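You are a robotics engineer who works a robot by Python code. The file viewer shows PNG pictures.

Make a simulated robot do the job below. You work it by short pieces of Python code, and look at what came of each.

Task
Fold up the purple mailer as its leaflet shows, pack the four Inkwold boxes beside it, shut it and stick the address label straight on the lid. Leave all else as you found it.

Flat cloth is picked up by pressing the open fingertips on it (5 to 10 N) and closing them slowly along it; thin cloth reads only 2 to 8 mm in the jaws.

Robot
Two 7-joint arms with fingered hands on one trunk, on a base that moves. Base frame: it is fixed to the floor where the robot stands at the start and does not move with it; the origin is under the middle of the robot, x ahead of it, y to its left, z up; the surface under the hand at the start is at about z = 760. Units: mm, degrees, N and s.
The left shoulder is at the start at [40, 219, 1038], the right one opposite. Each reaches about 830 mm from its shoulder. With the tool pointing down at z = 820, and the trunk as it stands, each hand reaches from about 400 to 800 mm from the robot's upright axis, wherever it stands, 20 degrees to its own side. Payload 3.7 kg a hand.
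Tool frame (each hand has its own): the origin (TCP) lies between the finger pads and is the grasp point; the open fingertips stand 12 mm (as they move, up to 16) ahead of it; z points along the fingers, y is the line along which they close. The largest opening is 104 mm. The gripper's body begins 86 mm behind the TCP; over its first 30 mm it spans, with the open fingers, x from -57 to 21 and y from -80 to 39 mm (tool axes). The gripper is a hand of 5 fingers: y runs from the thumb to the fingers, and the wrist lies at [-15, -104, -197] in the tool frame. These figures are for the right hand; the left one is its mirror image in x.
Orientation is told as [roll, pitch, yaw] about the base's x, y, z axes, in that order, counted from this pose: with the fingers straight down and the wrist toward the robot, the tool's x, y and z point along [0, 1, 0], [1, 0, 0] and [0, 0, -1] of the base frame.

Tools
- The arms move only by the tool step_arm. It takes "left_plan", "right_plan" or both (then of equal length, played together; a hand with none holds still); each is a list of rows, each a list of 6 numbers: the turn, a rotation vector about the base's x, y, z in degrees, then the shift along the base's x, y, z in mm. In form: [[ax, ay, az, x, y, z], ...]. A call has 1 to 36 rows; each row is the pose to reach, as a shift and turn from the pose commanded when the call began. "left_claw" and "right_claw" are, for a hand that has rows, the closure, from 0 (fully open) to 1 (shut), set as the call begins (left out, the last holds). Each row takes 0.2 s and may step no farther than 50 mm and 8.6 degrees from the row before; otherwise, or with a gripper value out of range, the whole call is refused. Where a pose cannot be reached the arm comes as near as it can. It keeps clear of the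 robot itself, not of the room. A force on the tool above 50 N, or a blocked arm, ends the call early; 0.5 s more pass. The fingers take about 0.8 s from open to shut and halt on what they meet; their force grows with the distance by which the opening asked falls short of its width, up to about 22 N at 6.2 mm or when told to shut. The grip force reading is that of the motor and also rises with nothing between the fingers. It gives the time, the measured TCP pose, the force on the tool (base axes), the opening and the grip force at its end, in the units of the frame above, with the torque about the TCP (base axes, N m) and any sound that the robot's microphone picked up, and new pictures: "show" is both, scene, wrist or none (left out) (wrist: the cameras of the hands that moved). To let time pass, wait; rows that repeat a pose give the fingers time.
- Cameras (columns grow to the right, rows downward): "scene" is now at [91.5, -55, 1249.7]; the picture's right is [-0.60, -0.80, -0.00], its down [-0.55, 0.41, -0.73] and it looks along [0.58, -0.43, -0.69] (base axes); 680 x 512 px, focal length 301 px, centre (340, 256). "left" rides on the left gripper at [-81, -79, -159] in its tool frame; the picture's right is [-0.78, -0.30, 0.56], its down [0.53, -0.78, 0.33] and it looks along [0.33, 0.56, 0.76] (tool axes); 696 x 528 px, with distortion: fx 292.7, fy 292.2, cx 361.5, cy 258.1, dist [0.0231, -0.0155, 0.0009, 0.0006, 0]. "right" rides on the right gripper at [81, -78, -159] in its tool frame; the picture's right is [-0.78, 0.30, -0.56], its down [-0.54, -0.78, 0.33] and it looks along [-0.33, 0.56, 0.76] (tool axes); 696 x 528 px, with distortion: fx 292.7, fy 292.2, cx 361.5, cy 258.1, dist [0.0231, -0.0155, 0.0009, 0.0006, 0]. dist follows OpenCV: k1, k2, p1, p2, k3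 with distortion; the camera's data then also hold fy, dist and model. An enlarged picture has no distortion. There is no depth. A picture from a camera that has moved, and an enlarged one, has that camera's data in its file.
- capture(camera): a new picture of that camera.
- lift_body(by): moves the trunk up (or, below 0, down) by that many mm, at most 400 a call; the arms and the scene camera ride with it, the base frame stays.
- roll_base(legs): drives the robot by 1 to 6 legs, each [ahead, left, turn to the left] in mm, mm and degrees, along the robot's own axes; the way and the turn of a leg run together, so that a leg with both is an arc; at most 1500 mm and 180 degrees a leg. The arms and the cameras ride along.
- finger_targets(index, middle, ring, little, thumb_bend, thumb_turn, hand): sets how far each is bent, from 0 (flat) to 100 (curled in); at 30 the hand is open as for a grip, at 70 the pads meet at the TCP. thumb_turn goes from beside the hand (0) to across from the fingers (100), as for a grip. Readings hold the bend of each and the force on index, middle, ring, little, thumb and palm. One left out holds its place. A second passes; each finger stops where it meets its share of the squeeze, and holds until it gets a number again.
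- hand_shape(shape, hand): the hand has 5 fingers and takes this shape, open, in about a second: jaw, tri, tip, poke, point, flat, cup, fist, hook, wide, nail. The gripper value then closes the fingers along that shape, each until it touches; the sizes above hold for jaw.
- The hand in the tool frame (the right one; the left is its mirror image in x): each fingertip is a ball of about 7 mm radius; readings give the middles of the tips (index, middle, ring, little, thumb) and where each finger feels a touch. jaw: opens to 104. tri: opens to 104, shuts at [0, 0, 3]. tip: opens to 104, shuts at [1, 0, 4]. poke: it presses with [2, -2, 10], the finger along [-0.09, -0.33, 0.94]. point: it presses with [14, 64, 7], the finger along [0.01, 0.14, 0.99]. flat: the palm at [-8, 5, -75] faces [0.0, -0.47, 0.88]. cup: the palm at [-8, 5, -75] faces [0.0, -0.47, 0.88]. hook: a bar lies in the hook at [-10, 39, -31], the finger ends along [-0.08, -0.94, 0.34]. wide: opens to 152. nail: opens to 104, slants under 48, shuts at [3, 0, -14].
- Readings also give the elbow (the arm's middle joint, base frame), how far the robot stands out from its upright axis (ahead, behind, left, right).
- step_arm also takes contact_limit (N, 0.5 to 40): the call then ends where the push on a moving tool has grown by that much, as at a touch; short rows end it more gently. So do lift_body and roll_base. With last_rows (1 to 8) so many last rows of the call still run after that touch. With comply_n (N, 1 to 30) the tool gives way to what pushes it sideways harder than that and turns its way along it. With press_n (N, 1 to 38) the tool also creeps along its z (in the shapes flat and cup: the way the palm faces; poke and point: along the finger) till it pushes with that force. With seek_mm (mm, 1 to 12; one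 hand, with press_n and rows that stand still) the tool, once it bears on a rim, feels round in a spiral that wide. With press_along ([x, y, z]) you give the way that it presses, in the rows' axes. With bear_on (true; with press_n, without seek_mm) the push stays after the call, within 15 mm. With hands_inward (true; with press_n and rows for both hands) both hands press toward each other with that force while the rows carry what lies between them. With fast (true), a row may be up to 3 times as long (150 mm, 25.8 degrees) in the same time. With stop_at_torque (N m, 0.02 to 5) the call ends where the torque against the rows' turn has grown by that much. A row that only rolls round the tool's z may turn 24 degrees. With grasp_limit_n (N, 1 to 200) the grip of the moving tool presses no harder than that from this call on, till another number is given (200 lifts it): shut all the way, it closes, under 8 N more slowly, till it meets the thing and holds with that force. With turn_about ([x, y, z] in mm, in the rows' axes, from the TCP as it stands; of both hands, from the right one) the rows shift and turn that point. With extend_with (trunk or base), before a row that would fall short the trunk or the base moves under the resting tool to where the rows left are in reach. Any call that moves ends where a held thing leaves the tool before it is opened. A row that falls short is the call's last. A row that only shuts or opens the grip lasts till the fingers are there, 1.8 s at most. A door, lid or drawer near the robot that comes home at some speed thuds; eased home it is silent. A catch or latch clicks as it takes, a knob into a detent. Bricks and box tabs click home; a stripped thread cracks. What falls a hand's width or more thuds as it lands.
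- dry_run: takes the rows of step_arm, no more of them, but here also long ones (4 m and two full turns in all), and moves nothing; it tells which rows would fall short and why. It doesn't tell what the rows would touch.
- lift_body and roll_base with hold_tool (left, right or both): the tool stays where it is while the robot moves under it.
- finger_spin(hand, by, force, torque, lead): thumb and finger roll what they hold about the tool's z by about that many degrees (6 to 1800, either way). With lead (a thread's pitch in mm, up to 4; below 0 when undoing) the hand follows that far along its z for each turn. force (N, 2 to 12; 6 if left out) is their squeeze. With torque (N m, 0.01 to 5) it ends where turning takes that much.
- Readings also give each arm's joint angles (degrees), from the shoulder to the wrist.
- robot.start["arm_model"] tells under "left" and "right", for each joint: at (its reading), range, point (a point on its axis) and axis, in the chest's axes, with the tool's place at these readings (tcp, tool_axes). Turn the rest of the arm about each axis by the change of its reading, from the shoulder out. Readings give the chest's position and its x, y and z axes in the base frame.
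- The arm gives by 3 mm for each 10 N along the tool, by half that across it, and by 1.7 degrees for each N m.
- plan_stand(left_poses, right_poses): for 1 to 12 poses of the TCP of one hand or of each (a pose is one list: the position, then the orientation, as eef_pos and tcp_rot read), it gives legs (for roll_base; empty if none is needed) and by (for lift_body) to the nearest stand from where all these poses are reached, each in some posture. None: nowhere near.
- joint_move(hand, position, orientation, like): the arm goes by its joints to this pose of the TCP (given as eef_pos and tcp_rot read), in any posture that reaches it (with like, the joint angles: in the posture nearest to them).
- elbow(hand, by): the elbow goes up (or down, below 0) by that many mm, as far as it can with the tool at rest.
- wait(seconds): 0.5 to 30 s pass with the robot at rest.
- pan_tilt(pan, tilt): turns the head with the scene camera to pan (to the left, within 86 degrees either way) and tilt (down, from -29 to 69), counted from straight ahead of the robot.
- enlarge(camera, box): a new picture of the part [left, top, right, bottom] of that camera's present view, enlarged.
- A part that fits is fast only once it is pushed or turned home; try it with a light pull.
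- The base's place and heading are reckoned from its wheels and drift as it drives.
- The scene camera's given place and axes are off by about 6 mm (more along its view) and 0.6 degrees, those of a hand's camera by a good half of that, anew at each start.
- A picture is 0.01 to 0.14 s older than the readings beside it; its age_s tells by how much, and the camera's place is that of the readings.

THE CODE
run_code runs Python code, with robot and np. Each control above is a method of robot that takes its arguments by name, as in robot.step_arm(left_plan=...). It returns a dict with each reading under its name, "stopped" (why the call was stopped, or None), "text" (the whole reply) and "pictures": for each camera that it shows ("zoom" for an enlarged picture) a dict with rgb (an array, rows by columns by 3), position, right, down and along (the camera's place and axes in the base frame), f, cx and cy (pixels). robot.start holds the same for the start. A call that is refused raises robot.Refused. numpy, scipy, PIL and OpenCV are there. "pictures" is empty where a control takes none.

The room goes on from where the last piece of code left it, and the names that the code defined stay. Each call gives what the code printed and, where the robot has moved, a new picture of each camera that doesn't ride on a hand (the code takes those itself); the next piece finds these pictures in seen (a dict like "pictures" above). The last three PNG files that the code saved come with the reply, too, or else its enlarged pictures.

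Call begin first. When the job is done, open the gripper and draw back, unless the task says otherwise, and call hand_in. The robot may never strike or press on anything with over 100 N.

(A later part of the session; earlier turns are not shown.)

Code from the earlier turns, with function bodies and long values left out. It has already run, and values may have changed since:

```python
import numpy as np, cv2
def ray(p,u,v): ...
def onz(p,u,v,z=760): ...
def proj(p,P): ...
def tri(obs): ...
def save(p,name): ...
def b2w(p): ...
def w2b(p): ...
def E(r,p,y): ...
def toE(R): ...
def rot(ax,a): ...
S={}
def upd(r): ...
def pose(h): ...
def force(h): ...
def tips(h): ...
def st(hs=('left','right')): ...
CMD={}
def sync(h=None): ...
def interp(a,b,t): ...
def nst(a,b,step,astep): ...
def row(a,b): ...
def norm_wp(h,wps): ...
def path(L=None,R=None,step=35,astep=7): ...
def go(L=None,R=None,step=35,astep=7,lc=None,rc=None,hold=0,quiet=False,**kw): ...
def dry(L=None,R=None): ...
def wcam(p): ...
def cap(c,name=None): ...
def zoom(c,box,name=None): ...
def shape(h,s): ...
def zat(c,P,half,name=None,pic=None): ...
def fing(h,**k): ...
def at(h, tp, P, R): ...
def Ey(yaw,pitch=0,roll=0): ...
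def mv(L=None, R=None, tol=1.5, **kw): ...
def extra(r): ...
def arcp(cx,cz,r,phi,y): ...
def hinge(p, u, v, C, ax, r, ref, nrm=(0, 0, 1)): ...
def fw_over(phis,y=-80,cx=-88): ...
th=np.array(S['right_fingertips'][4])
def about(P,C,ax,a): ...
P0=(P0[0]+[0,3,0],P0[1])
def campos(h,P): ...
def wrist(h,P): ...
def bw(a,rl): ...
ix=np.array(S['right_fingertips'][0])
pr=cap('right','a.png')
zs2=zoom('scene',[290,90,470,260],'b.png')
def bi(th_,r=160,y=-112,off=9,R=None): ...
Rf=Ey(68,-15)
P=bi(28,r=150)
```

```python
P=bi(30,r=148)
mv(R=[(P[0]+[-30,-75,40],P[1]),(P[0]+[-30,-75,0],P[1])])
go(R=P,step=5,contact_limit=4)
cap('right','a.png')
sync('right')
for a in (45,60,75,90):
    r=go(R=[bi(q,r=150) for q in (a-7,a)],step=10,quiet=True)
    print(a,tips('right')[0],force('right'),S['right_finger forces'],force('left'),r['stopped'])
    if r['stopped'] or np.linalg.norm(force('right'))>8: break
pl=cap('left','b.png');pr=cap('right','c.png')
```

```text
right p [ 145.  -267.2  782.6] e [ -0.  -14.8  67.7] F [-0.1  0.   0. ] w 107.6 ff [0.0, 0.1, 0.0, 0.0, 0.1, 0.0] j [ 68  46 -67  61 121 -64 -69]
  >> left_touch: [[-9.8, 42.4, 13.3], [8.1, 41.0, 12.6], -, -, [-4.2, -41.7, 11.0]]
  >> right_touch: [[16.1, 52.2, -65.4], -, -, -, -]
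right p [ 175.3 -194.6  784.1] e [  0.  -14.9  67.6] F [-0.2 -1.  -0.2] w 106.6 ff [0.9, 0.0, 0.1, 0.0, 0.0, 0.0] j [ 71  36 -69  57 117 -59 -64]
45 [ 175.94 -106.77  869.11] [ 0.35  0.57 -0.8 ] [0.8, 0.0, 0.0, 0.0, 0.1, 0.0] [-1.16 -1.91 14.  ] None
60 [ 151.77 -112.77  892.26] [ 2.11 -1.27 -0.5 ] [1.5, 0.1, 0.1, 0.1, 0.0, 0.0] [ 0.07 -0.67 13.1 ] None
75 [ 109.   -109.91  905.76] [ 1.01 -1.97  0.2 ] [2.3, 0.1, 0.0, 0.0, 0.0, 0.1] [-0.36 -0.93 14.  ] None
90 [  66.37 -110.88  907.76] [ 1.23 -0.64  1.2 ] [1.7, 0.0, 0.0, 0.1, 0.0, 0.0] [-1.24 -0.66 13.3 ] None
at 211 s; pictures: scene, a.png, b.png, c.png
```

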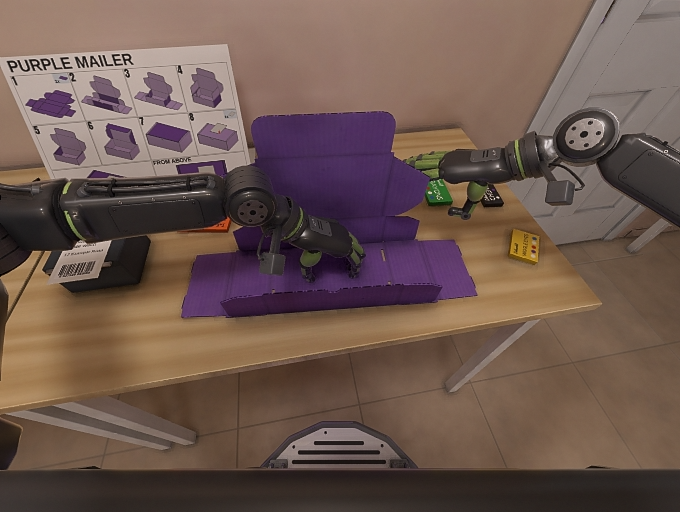

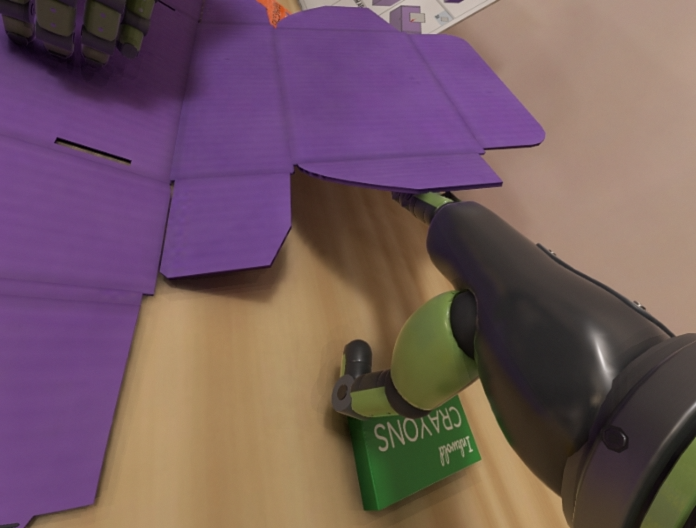

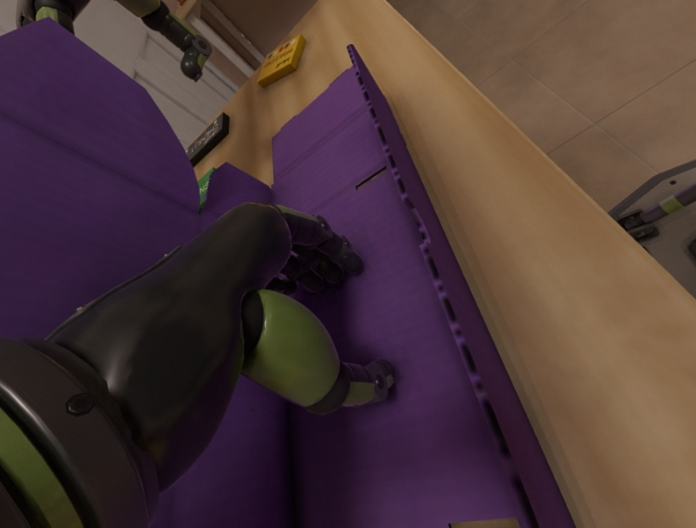

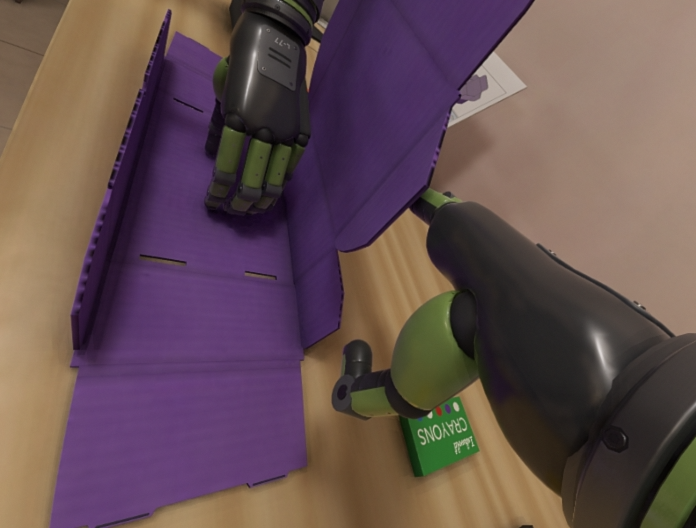

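```python
go(R=[bi(q,r=150) for q in (80,65,50)],step=15,quiet=True)
sync('left')
go(L=([-25,0,860],None),quiet=True)
mv(L=[([-30,120,875],Ey(-80,0)),([-40,225,860],Ey(-85,0))],lc=0.5)
ps=cap('scene')
pl=cap('left','a.png')
zs2=zoom('scene',[170,100,520,360],'b.png')
```

```text
left p [-39.6 224.  858.2] e [ -0.1   0.1 -84.9] F [ 0.4 -0.4  0.3] w 51.7 ff [0.1, 0.1, 0.0, 0.0, 0.0, 0.0] j [ 84  72 -81 111 116 -68 -49]
at 218 s; pictures: scene, a.png, b.png
```

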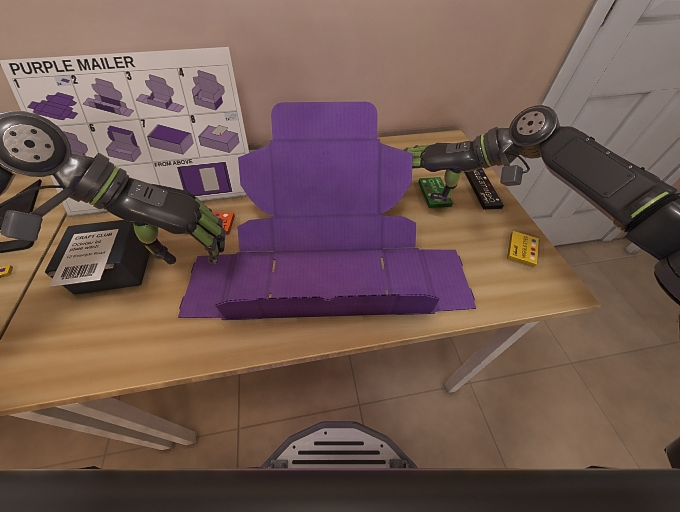

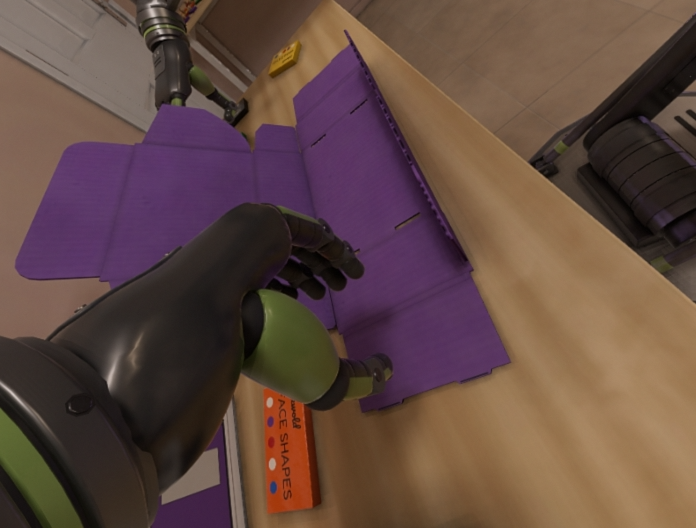

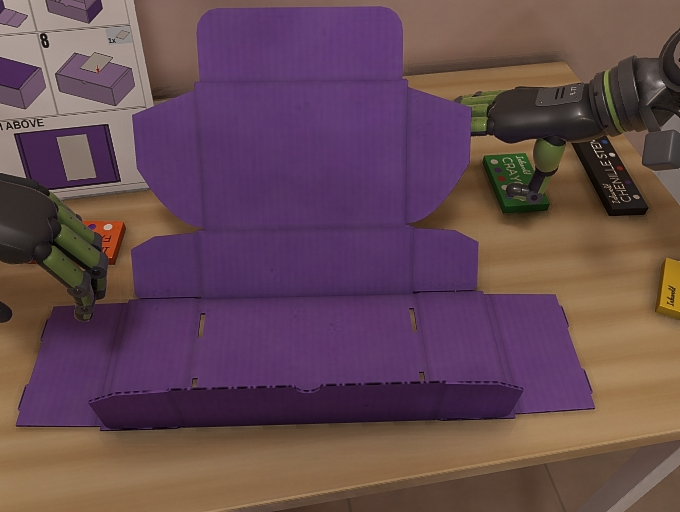

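```python
for n,(u,v) in dict(bBR=(413,293),bBL=(198,298),inRb=(556,295),inRf=(594,409),inLf=(17,426),inLb=(55,306)).items(): print(n,onz(zs2,u,v,762).round(1))
for n,(u,v) in dict(inLf=(511,363),inLb=(362,412),swLf=(472,270),swLb=(337,330)).items(): print('L',n,onz(pl,u,v,762).round(1))
st('right')
```

```text
bBR [  53.2 -109.7  762. ]
bBL [ 51.8 119.7 762. ]
inRb [  46.8 -262.1  762. ]
inRf [ -88.9 -261.9  762. ]
inLf [-93.4 267.  762. ]
inLb [ 44.6 268.9 762. ]
L inLf [-95.7 268.3 762. ]
L inLb [ 43.1 268.5 762. ]
L swLf [-100.9  188.7  762. ]
L swLb [ 53.4 184.8 762. ]
right p [ 145.5 -192.4  824.3] e [  0.1 -14.8  68.1] F [ 0.4 -0.6  0.5] w 111.6 ff [0.2, 0.1, 0.0, 0.0, 0.0, 0.0] j [ 73  43 -71  70 117 -58 -56]
at 218 s; pictures: none, as the robot has not moved
```

```python
mv(L=([-48,228,790],Ey(-87,-1)),quiet=True)
go(L=([-48,228,765],None),step=3,contact_limit=3,quiet=True)
go(L=(None,),hold=6,press_n=18,bear_on=True)
def bi(th_,r=160,y=-100,off=9,R=None,cx=51):
    t=np.radians(th_)
    return at('right',ix,[cx+r*np.cos(t)+off*np.sin(t),y,761+r*np.sin(t)-off*np.cos(t)],Rf if R is None else R)
sync('right')
for a,yw in ((65,72),(85,80),(100,88),(115,90)):
    r=go(R=[bi(q,r=160,R=Ey(yw,-15)) for q in (a-8,a)],step=10,quiet=True)
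    print(a,tips('right')[0],force('right'),S['right_finger forces'],force('left'),r['stopped'])
    if r['stopped'] or np.linalg.norm(force('right'))>8: break
pl=cap('left','b.png');pr=cap('right','c.png')
```

```text
>> left_touch: [[-9.8, 34.5, 11.4], -, -, -, [-4.4, -38.9, 12.5]]
  >> right_touch: [[18.0, 48.6, -71.9], -, -, -, -]
left p [-45.3 226.8 775.2] e [  0.3  -0.3 -86.9] F [-1.9  0.4 20. ] w 52.5 ff [4.2, 0.1, 0.0, 0.0, 15.3, 0.0] j [ 72  72 -84 109 113 -59 -59]
65 [ 130.98 -100.12  909.11] [ 0.06  0.28 -0.5 ] [0.7, 0.0, 0.0, 0.0, 0.0, 0.0] [-1.18  0.56 17.6 ] None
85 [  73.51 -100.78  921.91] [ 0.98  0.5  -1.3 ] [1.2, 0.2, 0.0, 0.0, 0.0, 0.1] [-1.81  0.99 17.7 ] None
100 [ 36.55 -99.12 922.17] [ 0.51 -0.62 -0.4 ] [0.9, 0.0, 0.0, 0.1, 0.0, 0.0] [-1.37  0.67 18.3 ] None
115 [-11.49 -97.46 914.86] [1.53 1.32 0.  ] [1.3, 0.0, 0.0, 0.0, 0.0, 0.0] [-2.02  0.38 17.5 ] None
at 232 s; pictures: scene, b.png, c.png
```

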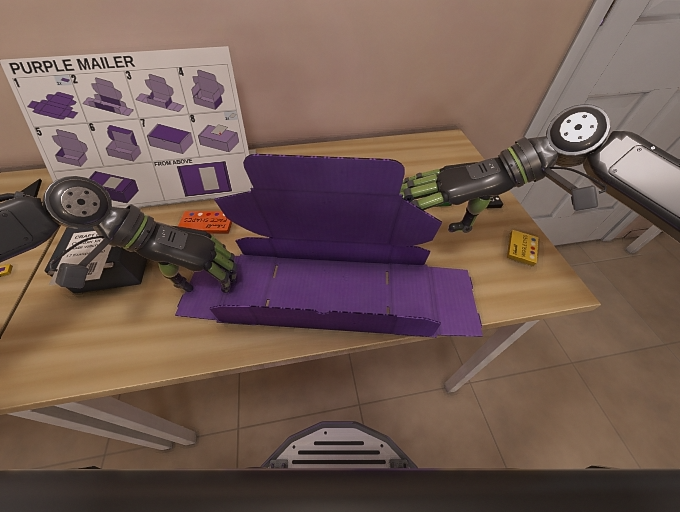

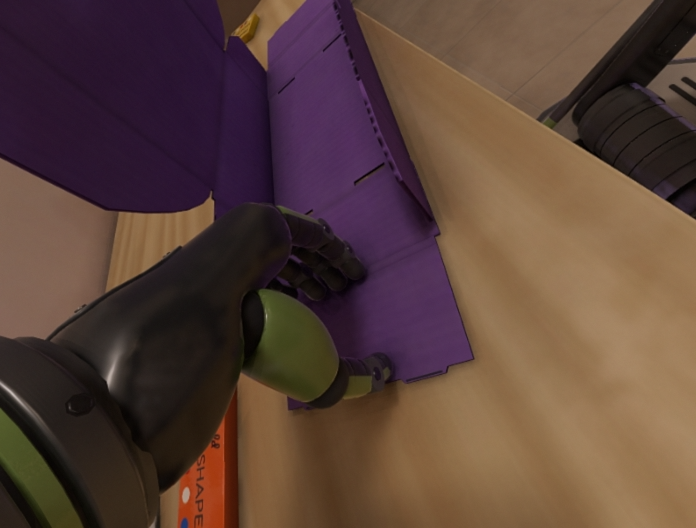

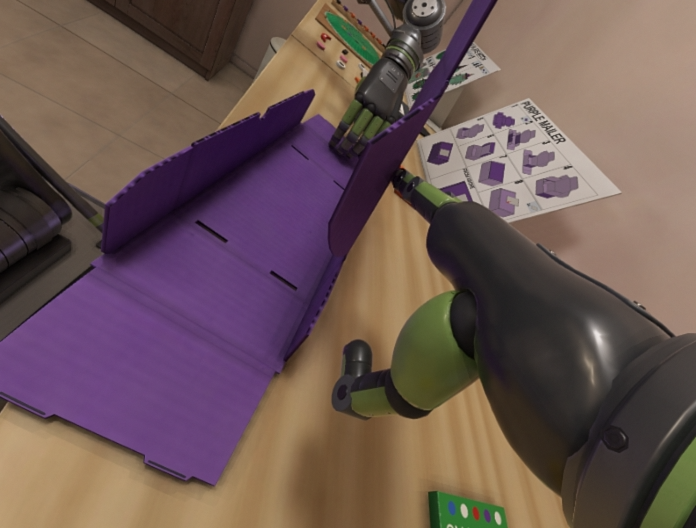

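```python
go(R=[bi(q,r=160,R=Ey(80,-15),y=-105) for q in (100,85,70,58)],step=15,quiet=True)
sync('left')
go(L=([-45,227,860],None),quiet=True)
st('right')
pl=cap('left','a.png')
zs2=zoom('scene',[170,100,520,360],'b.png')
```

```text
right p [ 142.9 -189.5  845.4] e [  0.3 -14.9  80. ] F [-0.3  0.1  0.4] w 108.2 ff [0.0, 0.1, 0.1, 0.0, 0.0, 0.1] j [ 76  37 -69  60 121 -72 -68]
at 236 s; pictures: scene, a.png, b.png
```

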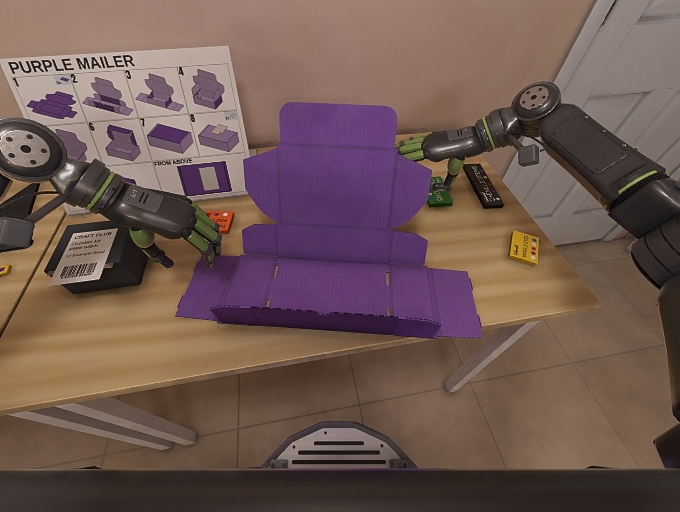

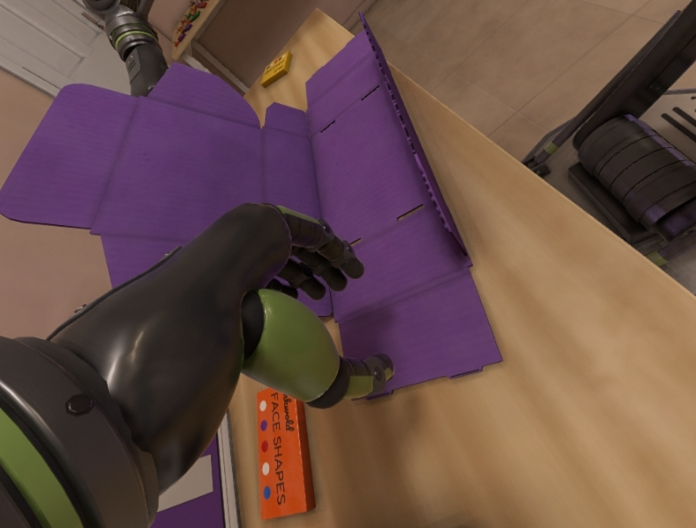

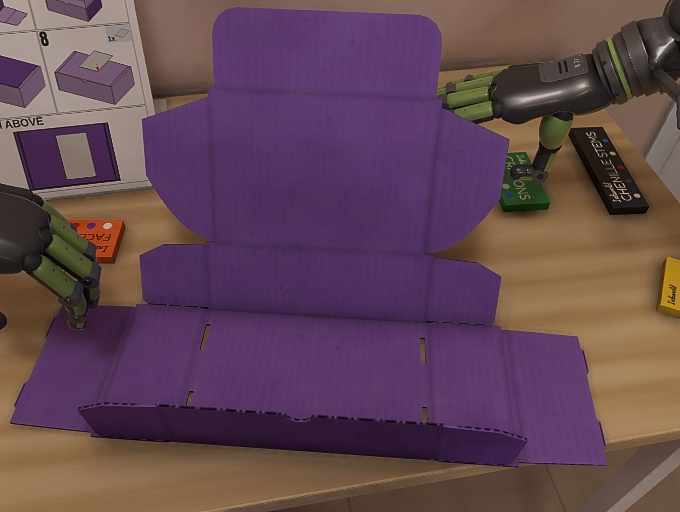

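```python
def fit2(model,obs):
    M=np.array(model,float);O=np.array(obs,float)[:,:2];mc=M.mean(0);oc=O.mean(0)
    H=(M-mc).T@(O-oc);a=np.arctan2(H[0,1]-H[1,0],H[0,0]+H[1,1]);Q=rot('z',np.degrees(a))[:2,:2]
    c=oc-Q@mc; return c,np.degrees(a),np.abs(M@Q.T+c-O).max()
INN=dict(Lf=(-68,266),Lb=(68,266),Rf=(-68,-266),Rb=(68,-266))
def fitb(p,**k):
    return fit2([INN[n] for n in k],[onz(p,*k[n],762) for n in k])
BC,BA,e=fitb(zs2,Lf=(11,423),Rb=(578,337),Rf=(606,465));print(BC,BA,e)
def B(x,y,z): return np.append(BC+rot('z',BA)[:2,:2]@[x,y],z)
mv(R=([100,-290,930],Ey(70,-15)),quiet=True)
g=B(-77,45,812)
print(g)
dry(L=[(g+[0,0,70],Ey(BA,0)),(g,Ey(BA,0))])
```

```text
[-50.11   2.04] -5.715429934105914 1.3047073916515046
[-122.25   54.48  812.  ]
left hand would fall short: row 1, 2 (row 1: joint 4 at its end (1 is at the shoulder); short by 73.0 mm and 30.0 degrees; the last pose is in reach with the trunk moved by 50.0 mm; with extend_with the robot looks for a place from which the rows are in reach)
left fingertips at the last pose, as now bent (base frame): [[368.0, -433.0, 800.0], [378.0, -419.0, 800.0], [390.0, -406.0, 804.0], [401.0, -396.0, 816.0], [319.0, -387.0, 801.0]]
at 239 s; pictures: scene
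```

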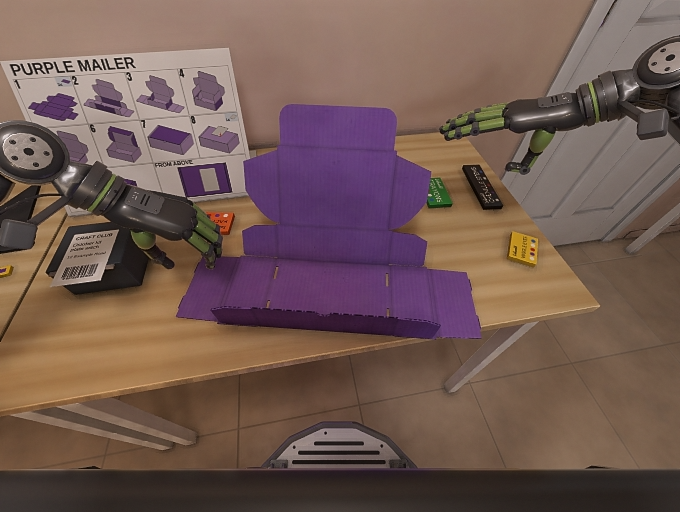

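```python
shape('left','flat'); upd(robot.wait(seconds=1.0))
mL=np.array(S['left_fingertips'][1]);mR=np.array(S['right_fingertips'][1]);print(mL,mR)
RL=Ey(-50,20);RR=Ey(50,20)
aL=at('left',mL,[-150,100,774],RL);aR=at('right',mR,[-170,-100,774],RR)
print(np.array(S['left_fingertips'])@RL.T+aL[0],campos('left',aL),wrist('left',aL))
print(np.array(S['right_fingertips'])@RR.T+aR[0],campos('right',aR),wrist('right',aR))
dry(L=[(aL[0]+[0,0,100],RL),aL],R=[(aR[0]+[0,0,100],RR),aR])
```

```text
[ 11.3 105.7 -19.7] [-12.2 103.  -17.2]
[[-172.87   90.85  782.12]
 [-150.    100.    774.  ]
 [-140.39  120.9   778.86]
 [-131.33  146.05  799.82]
 [-212.76   95.76  816.23]] [-301.04  136.41  967.73] [-234.85  206.88 1012.33]
[[-192.3   -88.78  781.62]
 [-170.   -100.    774.  ]
 [-157.57 -116.93  780.49]
 [-152.05 -141.77  799.96]
 [-259.49 -186.89  816.4 ]] [-319.55 -133.23  969.15] [-253.36 -203.7  1013.75]
left hand would fall short: row 1, 2 (row 1: joint 4 at its end (1 is at the shoulder); short by 64.0 mm and 14.0 degrees; the last pose is in reach with the trunk moved by 150.0 mm; with extend_with the robot looks for a place from which the rows are in reach)
right hand would fall short: row 1, 2 (row 1: joint 4 at its end (1 is at the shoulder); short by 82.0 mm and 9.0 degrees; the last pose is in reach with the trunk moved by 150.0 mm; with extend_with the robot looks for a place from which the rows are in reach)
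left fingertips at the last pose, as now bent (base frame): [[323.0, -350.0, 774.0], [346.0, -355.0, 766.0], [366.0, -342.0, 771.0], [387.0, -325.0, 792.0], [291.0, -325.0, 809.0]]
right fingertips at the last pose, as now bent (base frame): [[210.0, -493.0, 782.0], [222.0, -513.0, 774.0], [224.0, -534.0, 782.0], [215.0, -559.0, 801.0], [100.0, -539.0, 817.0]]
at 241 s; pictures: scene
```

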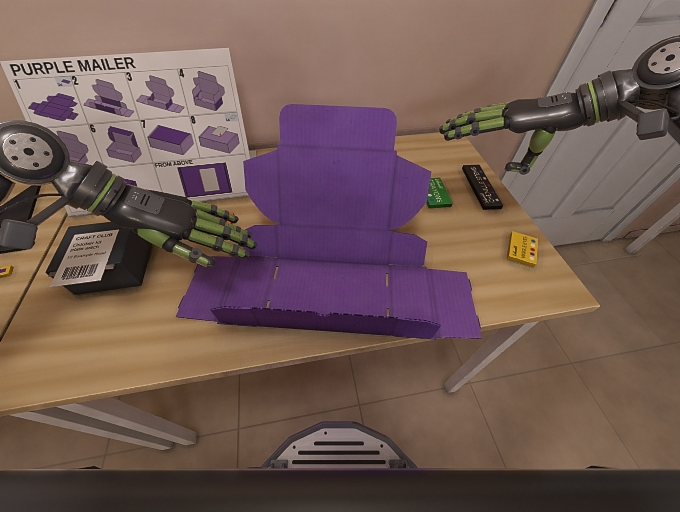

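```python
RL=Ey(-45,20);RR=Ey(45,20)
def LR(xl,xr,z=774): return at('left',mL,[xl,88,z],RL),at('right',mR,[xr,-85,z],RR)
a=LR(0,-15,880);b=LR(0,-15)
dry(L=[a[0],b[0]],R=[a[1],b[1]])
for h,P in zip(('left','right'),b): print(np.array(S[h+'_fingertips'])@P[1].T+P[0])
```

```text
every row is in reach
left fingertips at the last pose, as now bent (base frame): [[443.0, -443.0, 774.0], [467.0, -445.0, 766.0], [485.0, -431.0, 771.0], [505.0, -412.0, 792.0], [409.0, -420.0, 809.0]]
right fingertips at the last pose, as now bent (base frame): [[350.0, -562.0, 782.0], [361.0, -583.0, 774.0], [361.0, -605.0, 782.0], [351.0, -628.0, 801.0], [238.0, -598.0, 817.0]]
[[-21.98  76.89 782.12]
 [  0.    88.   774.  ]
 [  7.76 109.66 778.86]
 [ 14.59 135.5  799.82]
 [-62.15  78.31 816.23]]
[[ -36.24  -71.88  781.62]
 [ -15.    -85.    774.  ]
 [  -4.1  -102.95  780.49]
 [  -0.75 -128.17  799.96]
 [-111.72 -163.76  816.4 ]]
at 241 s; pictures: scene
```

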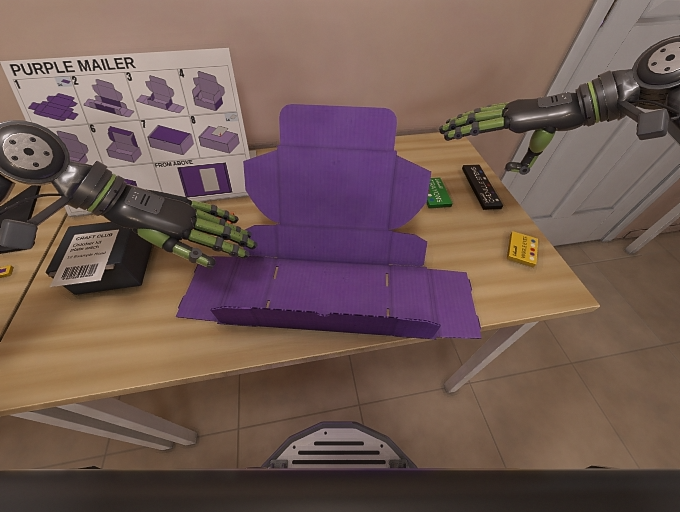

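```python
shape('right','flat'); upd(robot.wait(seconds=1.5))
mR=np.array(S['right_fingertips'][1]);print(S['right_fingertips'])
a=LR(-5,-20,885);b=LR(-5,-20,775)
mv(L=[(CMD['left'][0]+[0,0,50],None),a[0]],R=[([0,-290,930],Ey(60,0)),a[1]])
mv(L=b[0],R=b[1],step=15)
c=LR(58,60,775)
go(L=c[0],R=c[1],step=5,contact_limit=4)
d=LR(20,20,800);e=LR(0,0,890)
go(L=[d[0],e[0],([-20,260,920],Ey(-60,0))],R=[d[1],e[1],([-20,-280,920],Ey(60,0))],quiet=True)
zs2=zoom('scene',[170,70,520,360],'b.png')
```

```text
[[11.9, 96.2, -24.3], [-10.8, 107.1, -20.1], [-33.1, 98.0, -24.2], [-55.2, 76.2, -37.0], [40.0, 56.3, -46.9]]
left p [-89.2 154.3 902.1] e [  0.3  19.8 -44.8] F [-0.2  0.1  0.9] w 0.1 ff [0.1, 0.0, 0.0, 0.0, 0.0, 0.0] j [ 96  57 -81 129  92 -84  29]
right p [-102.8 -153.1  903.1] e [-0.4 20.  44.9] F [ 0.1  1.  -0.1] w 0.0 ff [0.0, 0.1, 0.0, 0.0, 0.1, 0.0] j [ 93  49 -78 128  91 -86  33]
left p [-87.6 155.4 792.4] e [ -0.2  19.8 -45.1] F [-0.5  1.4 -0.9] w 0.1 ff [0.0, 0.0, 0.0, 0.1, 0.0, 0.1] j [ 81  58 -89 129  74 -73  29]
right p [-104.5 -153.5  791.5] e [ 0.  19.9 45.1] F [0.9 0.1 0. ] w 0.0 ff [0.0, 0.1, 0.0, 0.0, 0.0, 0.0] j [ 78  51 -86 130  72 -76  33]
left p [-25.1 156.1 791.7] e [ -0.2  19.8 -45.1] F [-1.  -0.3 -0.3] w 0.1 ff [0.0, 0.0, 0.2, 0.0, 0.0, 0.0] j [ 82  53 -88 116  78 -72  20]
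right p [ -22.8 -154.3  790.4] e [ 0.  19.9 45.2] F [-0.3 -0.8 -0.1] w 0.0 ff [0.0, 0.1, 0.1, 0.0, 0.0, 0.0] j [ 81  45 -86 112  77 -74  21]
at 256 s; pictures: scene, b.png
```

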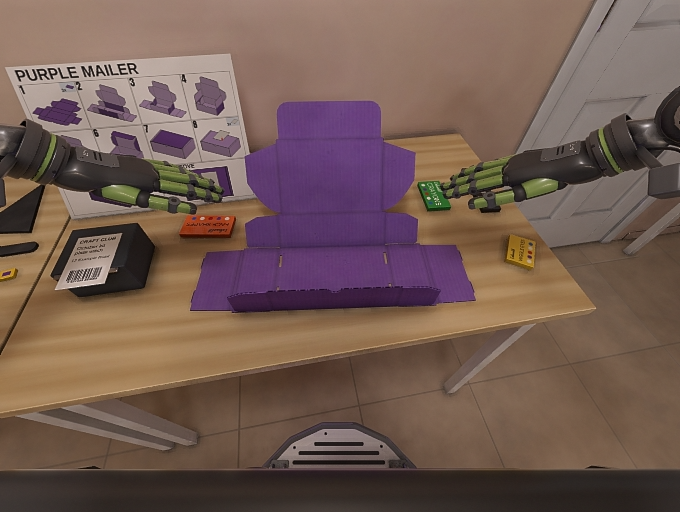

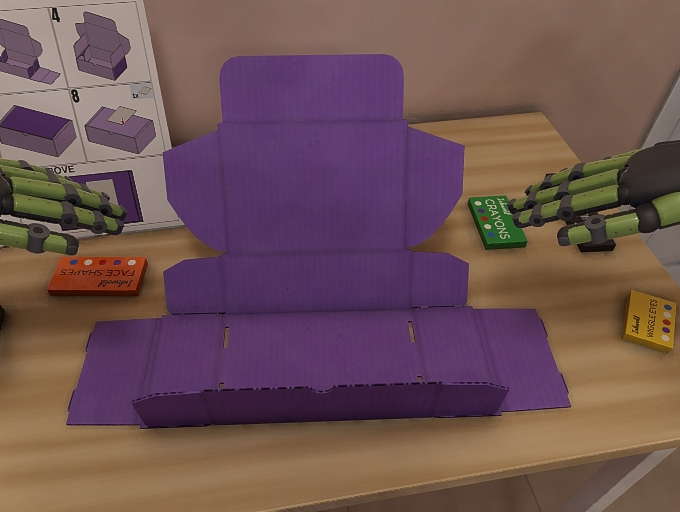

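```python
BC,BA,e=fitb(zs2,Lf=(66,425),Lb=(96,322),Rb=(538,309),Rf=(571,407));print(BC,BA,e)
print(S['chest position'])
def hold_down(h,P,yaw,claw,N,pitch=1.0,above=30,bal=True):
    kw=lambda w:{('L' if h=='left' else 'R'):w}
    ck={('lc' if h=='left' else 'rc'):claw}
    P=np.array(P,float)
    mv(**kw(([P[0],P[1],775+above],Ey(yaw,pitch))),**ck,quiet=True,hold=2)
    go(**kw(([P[0],P[1],783],None)),quiet=True,step=15)
    go(**kw(([P[0],P[1],765],None)),step=3,contact_limit=3,quiet=True)
    go(**kw((None,)),hold=5,press_n=N,bear_on=True,quiet=True)
    for i in range(4):
        f=S[h+'_finger forces'];d=f[4]-sum(f[:4]);print(f,round(pitch,1))
        if abs(d)<0.3*N or not bal: break
        pitch+=np.clip(d/N*1.5,-1.2,1.2)
        go(**kw((None,Ey(yaw,pitch))),hold=3,press_n=N,bear_on=True,quiet=True)
    st(h);print(tips(h))
shape('left','jaw')
hold_down('left',B(-5,226,0),-35,0.2,28,above=60)
pl=cap('left','a.png')
```

```text
[-2.53 -7.54] 0.820255715379476 1.5650552330512824
[42.6, -293.8, 1060.2]
[0.1, 20.4, 0.0, 0.0, 8.9, 0.1] 1.0
[0.0, 24.2, 0.0, 0.1, 3.3, 0.0] 0.4
[0.0, 26.7, 0.0, 0.1, 1.9, 0.0] -0.7
[9.5, 3.8, 0.0, 0.1, 15.6, 0.1] -1.9
left p [ -9.8 217.8 774.7] e [ -0.3  -0.4 -35.2] F [-1.2  2.7 29. ] w 84.0 ff [9.5, 3.8, 0.0, 0.1, 15.6, 0.1] j [ 66  73 -82 122  64 -46  22]
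[[ 23.03 187.37 769.44]
 [ 35.15 199.89 772.57]
 [ 47.35 212.71 775.  ]
 [ 55.8  224.35 789.62]
 [-46.95 244.83 770.38]]
at 268 s; pictures: scene, a.png
```

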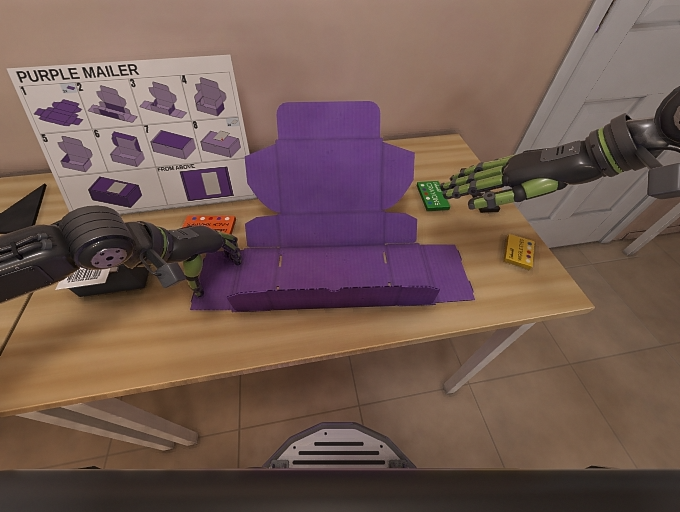

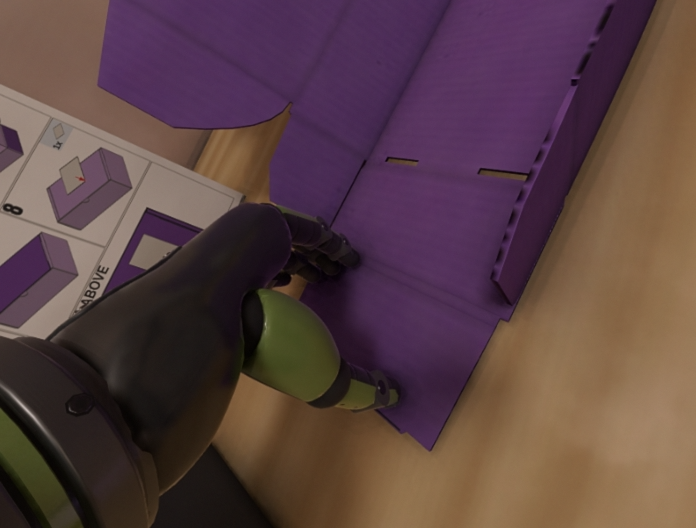

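```python
fing('right',thumb_bend=85,thumb_turn=100); upd(robot.wait(seconds=1.5)); print(S['right_fingertips'])
ix=np.array(S['right_fingertips'][0])
def bi(th_,r=160,y=-90,off=9,R=None,cx=72):
    t=np.radians(th_)
    return at('right',ix,[cx+r*np.cos(t)+off*np.sin(t),y,761+r*np.sin(t)-off*np.cos(t)],Rf if R is None else R)
P=bi(48,r=155,y=-105,R=Ey(68,-15))
dry(R=[(P[0]+[-35,-85,0],P[1]),P,bi(70,R=Ey(76,-15)),bi(90,R=Ey(88,-15),y=-75),bi(145,R=Ey(92,-15),y=-75)])
pr=cap('right','a.png')
```

```text
[[11.9, 96.2, -24.3], [-10.7, 106.1, -19.8], [-32.4, 97.3, -24.1], [-55.2, 76.2, -37.0], [52.2, 20.9, -27.6]]
every row is in reach
right fingertips at the last pose, as now bent (base frame): [[333.0, -556.0, 860.0], [359.0, -558.0, 858.0], [373.0, -578.0, 860.0], [380.0, -609.0, 867.0], [261.0, -598.0, 843.0]]
at 271 s; pictures: scene, a.png
```

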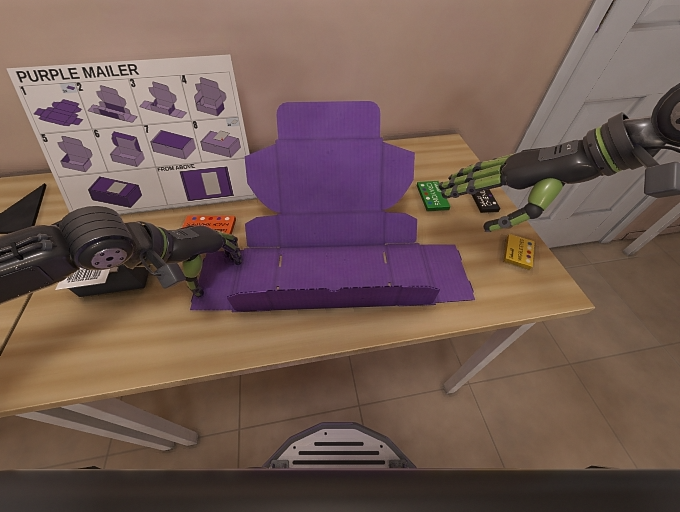

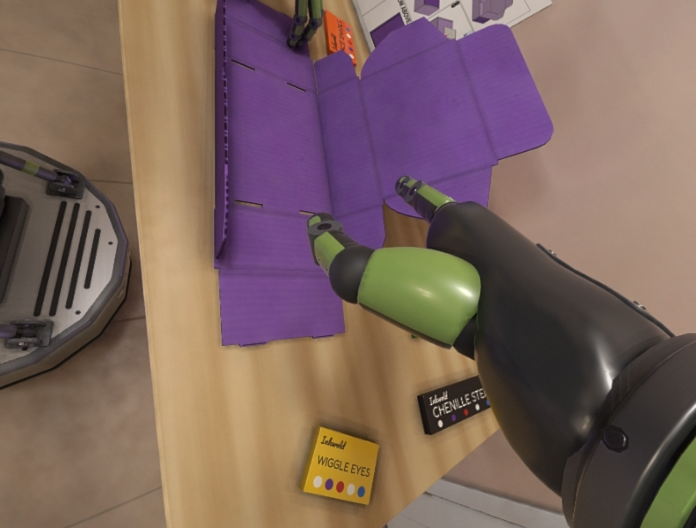

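```python
upd(robot.wait(seconds=2.5)); print(S['right_fingertips'],S['right_bend'])
pr=cap('right','a.png')
print(tri([(pr,384,200),(zs2,409,251)]),tri([(pr,497,165),(zs2,405,122)]))
```

```text
[[11.9, 96.2, -24.3], [-10.7, 106.1, -19.8], [-32.4, 97.3, -24.1], [-55.2, 76.2, -37.0], [52.7, 22.4, -27.6]] [0.0, 0.0, 1.0, 0.0, 85.0, 32.0]
(array([ 110.72, -113.86,  823.77]), [0.4927638530519002, 0.4927638530519155]) (array([ 201.17, -107.21,  935.02]), [1.4007873663525445, 1.4007873663527999])
at 274 s; pictures: scene, a.png
```

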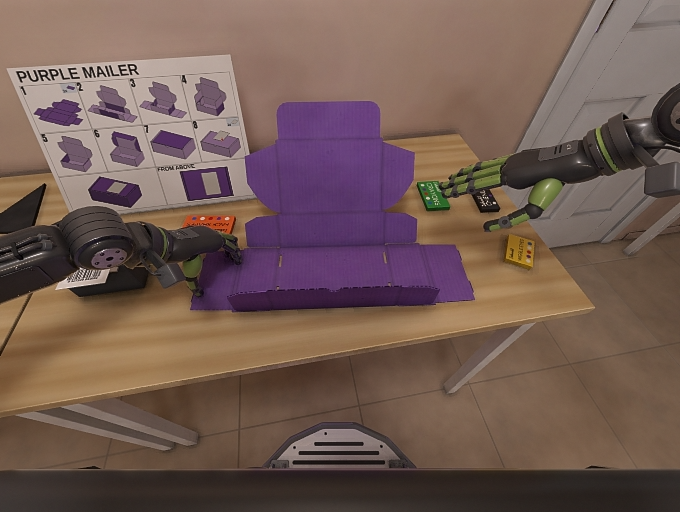

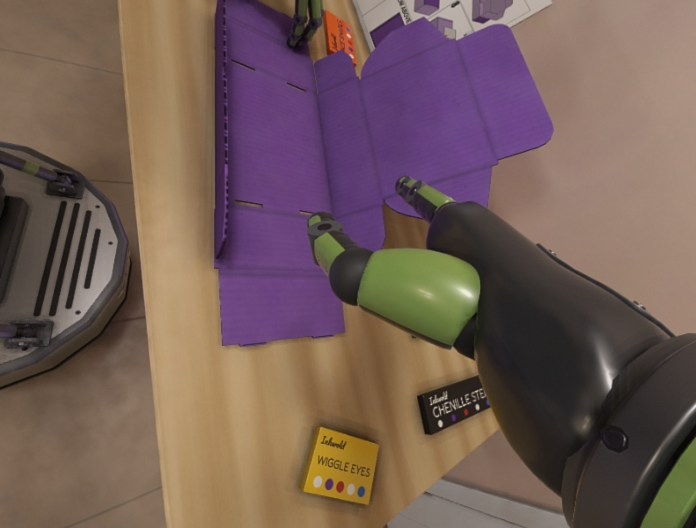

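```python
shape('right','jaw'); go(R=(None,),rc=0.0,hold=3,quiet=True)
fing('right',index=0,middle=0,ring=0,little=0); upd(robot.wait(seconds=1.5)); print(S['right_fingertips'],S['right_bend'])
ix=np.array(S['right_fingertips'][0])
P=bi(45,r=155,y=-108,R=Ey(66,-15))
print(np.array(S['right_fingertips'])@P[1].T+P[0])
dry(R=[(P[0]+[-35,-85,0],P[1]),P])
```

```text
[[11.9, 95.7, -25.6], [-10.8, 106.1, -20.0], [-32.7, 98.2, -23.2], [-51.5, 72.6, -32.1], [0.2, -59.9, 2.4]] [0.0, 0.0, 0.0, 4.0, 31.0, 99.0]
[[ 187.97 -108.    864.24]
 [ 213.38 -106.73  861.52]
 [ 229.94 -123.37  862.57]
 [ 236.12 -155.71  864.54]
 [ 140.47 -243.44  796.92]]
every row is in reach
right fingertips at the last pose, as now bent (base frame): [[520.0, -712.0, 864.0], [542.0, -725.0, 862.0], [547.0, -749.0, 864.0], [536.0, -779.0, 865.0], [408.0, -802.0, 797.0]]
at 278 s; pictures: scene
```

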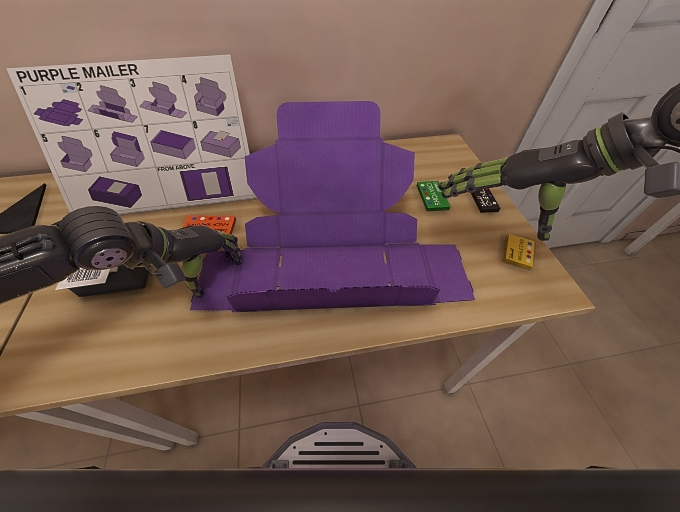

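```python
mv(R=[(P[0]+[-35,-85,30],P[1]),(P[0]+[-35,-85,0],P[1])],quiet=True)
go(R=P,step=6,contact_limit=4,quiet=True); sync('right')
for a,yw,y in ((58,70,-105),(72,78,-95),(88,86,-80),(104,90,-72),(120,92,-72)):
    r=go(R=[bi(q,r=160,R=Ey(yw,-15),y=y) for q in (a,)],step=8,quiet=True)
    print(a,tips('right')[0],force('right'),S['right_finger forces'],force('left'),S['left_finger forces'],r['stopped'])
    if r['stopped'] or np.linalg.norm(force('right'))>8: break
pl=cap('left','b.png');pr=cap('right','c.png')
```

```text
58 [ 165.55 -106.02  892.02] [ 0.19 -0.12 -0.1 ] [0.3, 0.1, 0.0, 0.0, 0.0, 0.0] [-0.51  0.62 29.3 ] [10.1, 5.8, 0.0, 0.1, 14.4, 0.0] None
72 [129.01 -94.7  910.18] [-0.37 -0.35 -0.6 ] [0.6, 0.0, 0.0, 0.0, 0.0, 0.0] [-1.19  1.14 28.9 ] [11.0, 6.1, 0.1, 0.1, 12.8, 0.0] None
88 [ 84.74 -81.98 916.75] [ 0.54 -0.48 -0.4 ] [0.6, 0.0, 0.0, 0.0, 0.1, 0.1] [-1.59  0.65 28.4 ] [10.3, 6.0, 0.0, 0.0, 14.0, 0.0] None
104 [ 52.29 -74.23 914.6 ] [ 0.33 -0.15  0.5 ] [0.8, 0.0, 0.0, 0.1, 0.0, 0.1] [-1.79  0.4  29.  ] [10.6, 6.1, 0.0, 0.1, 13.1, 0.1] None
120 [ -3.85 -74.58 906.36] [ 1.75 -0.9   0.5 ] [1.1, 0.1, 0.1, 0.0, 0.0, 0.1] [-1.67  0.96 28.5 ] [10.9, 6.1, 0.0, 0.0, 12.8, 0.0] None
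at 293 s; pictures: scene, b.png, c.png
```

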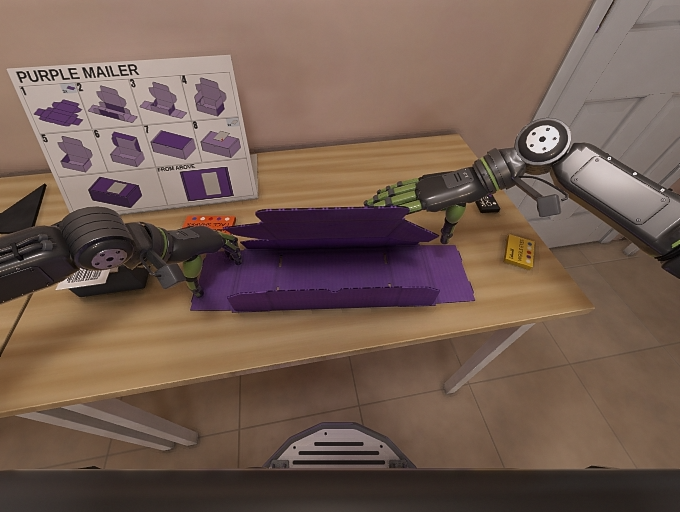

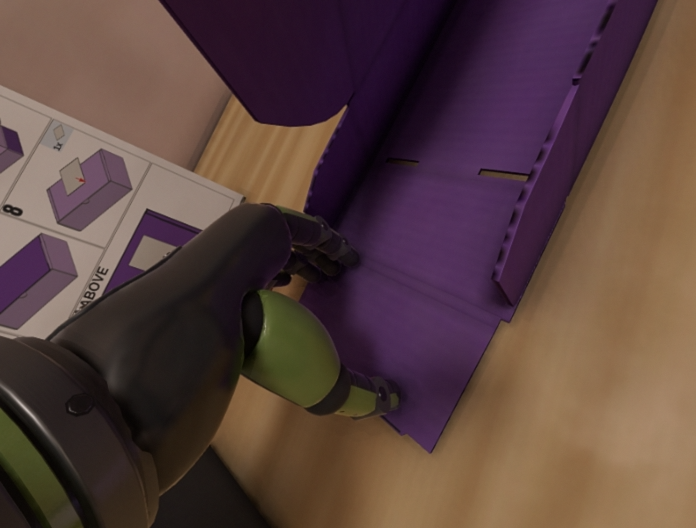

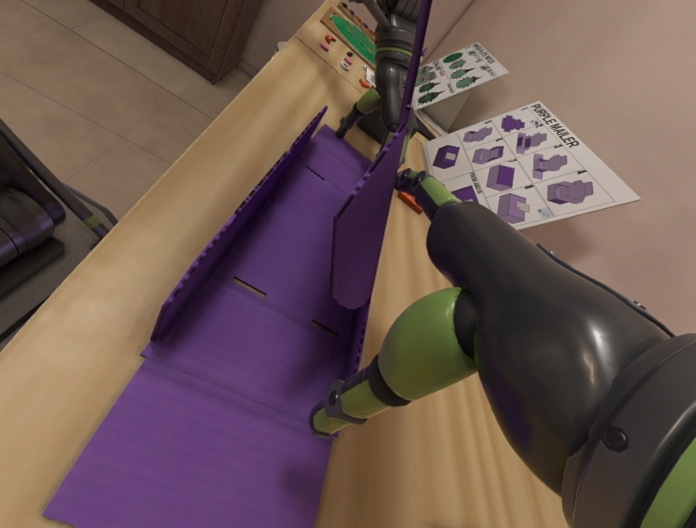

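```python
print(hinge(pl,348,105,[71,0,761],[0,1,0],73,[1,0,0]))
for a,yw,y in ((132,92,-72),(144,92,-72)):
    r=go(R=[bi(q,r=160,R=Ey(yw,-15),y=y) for q in (a-6,a)],step=8,quiet=True)
    print(a,tips('right')[0],force('right'),S['right_finger forces'],force('left'),S['left_finger forces'],r['stopped'])
    if r['stopped'] or np.linalg.norm(force('right'))>8: break
pl=cap('left','b.png');pr=cap('right','c.png')
```

```text
[(115.6, array([ 39.4, 100.9, 826.8])), (-1.3, array([144. ,  39.9, 759.3]))]
132 [-32.05 -68.91 891.82] [ 1.77 -0.18  0.6 ] [1.1, 0.1, 0.0, 0.0, 0.0, 0.1] [-0.57  0.35 27.8 ] [10.3, 6.0, 0.0, 0.0, 13.3, 0.0] None
144 [-46.74 -71.22 861.52] [ 0.14 -0.97  1.3 ] [1.6, 0.0, 0.0, 0.1, 0.0, 0.1] [-1.    1.02 28.  ] [10.2, 5.5, 0.1, 0.0, 13.8, 0.1] None
at 298 s; pictures: scene, b.png, c.png
```

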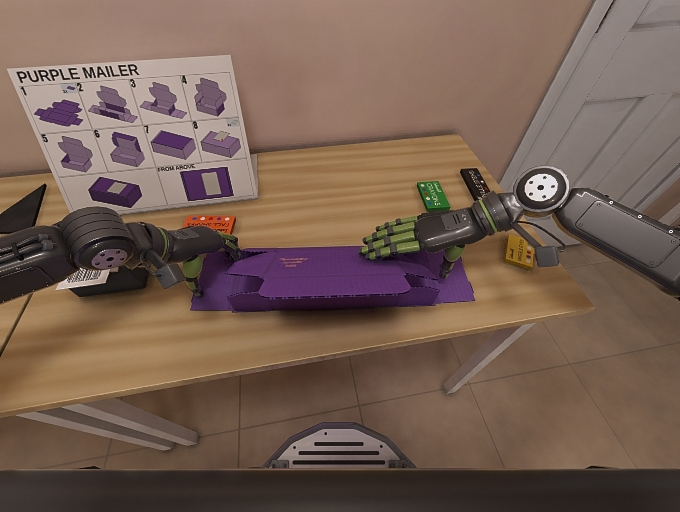

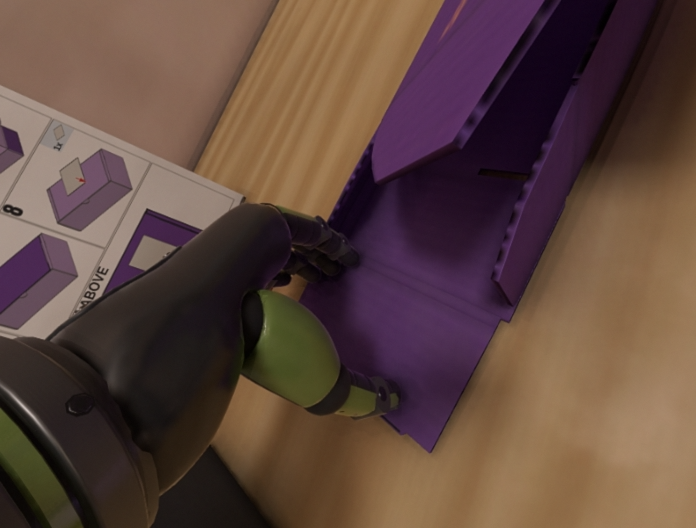

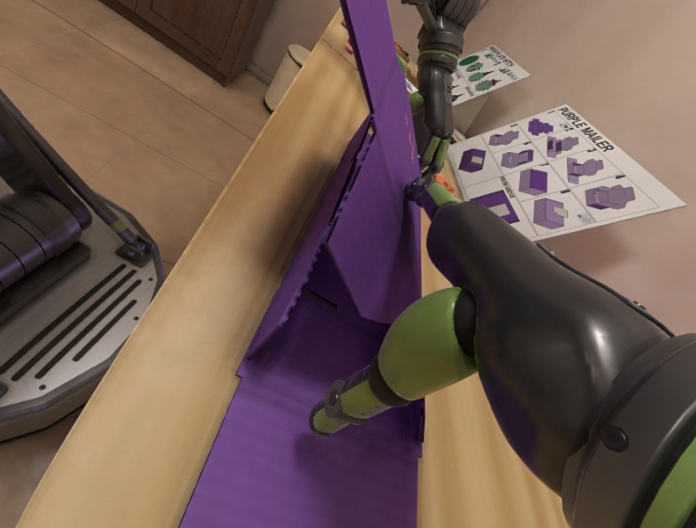

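```python
print(hinge(pl,373,143,[71,0,761],[0,1,0],73,[1,0,0]))
go(R=[bi(q,r=160,R=Ey(90,-15),y=-80) for q in (130,115,100,85,72)],step=12,quiet=True)
st('right')
pl=cap('left','b.png');pr=cap('right','c.png')
```

```text
[(136.5, array([ 18.1, 116.2, 811.3])), (-37.4, array([129. ,  53.9, 716.6]))]
right p [ 142.1 -166.3  860.4] e [ -0.1 -15.1  89.5] F [ 0.2 -0.6  0.2] w 143.0 ff [0.0, 0.0, 0.0, 0.1, 0.1, 0.0] j [ 77  29 -66  49 120 -81 -76]
at 303 s; pictures: scene, b.png, c.png
```

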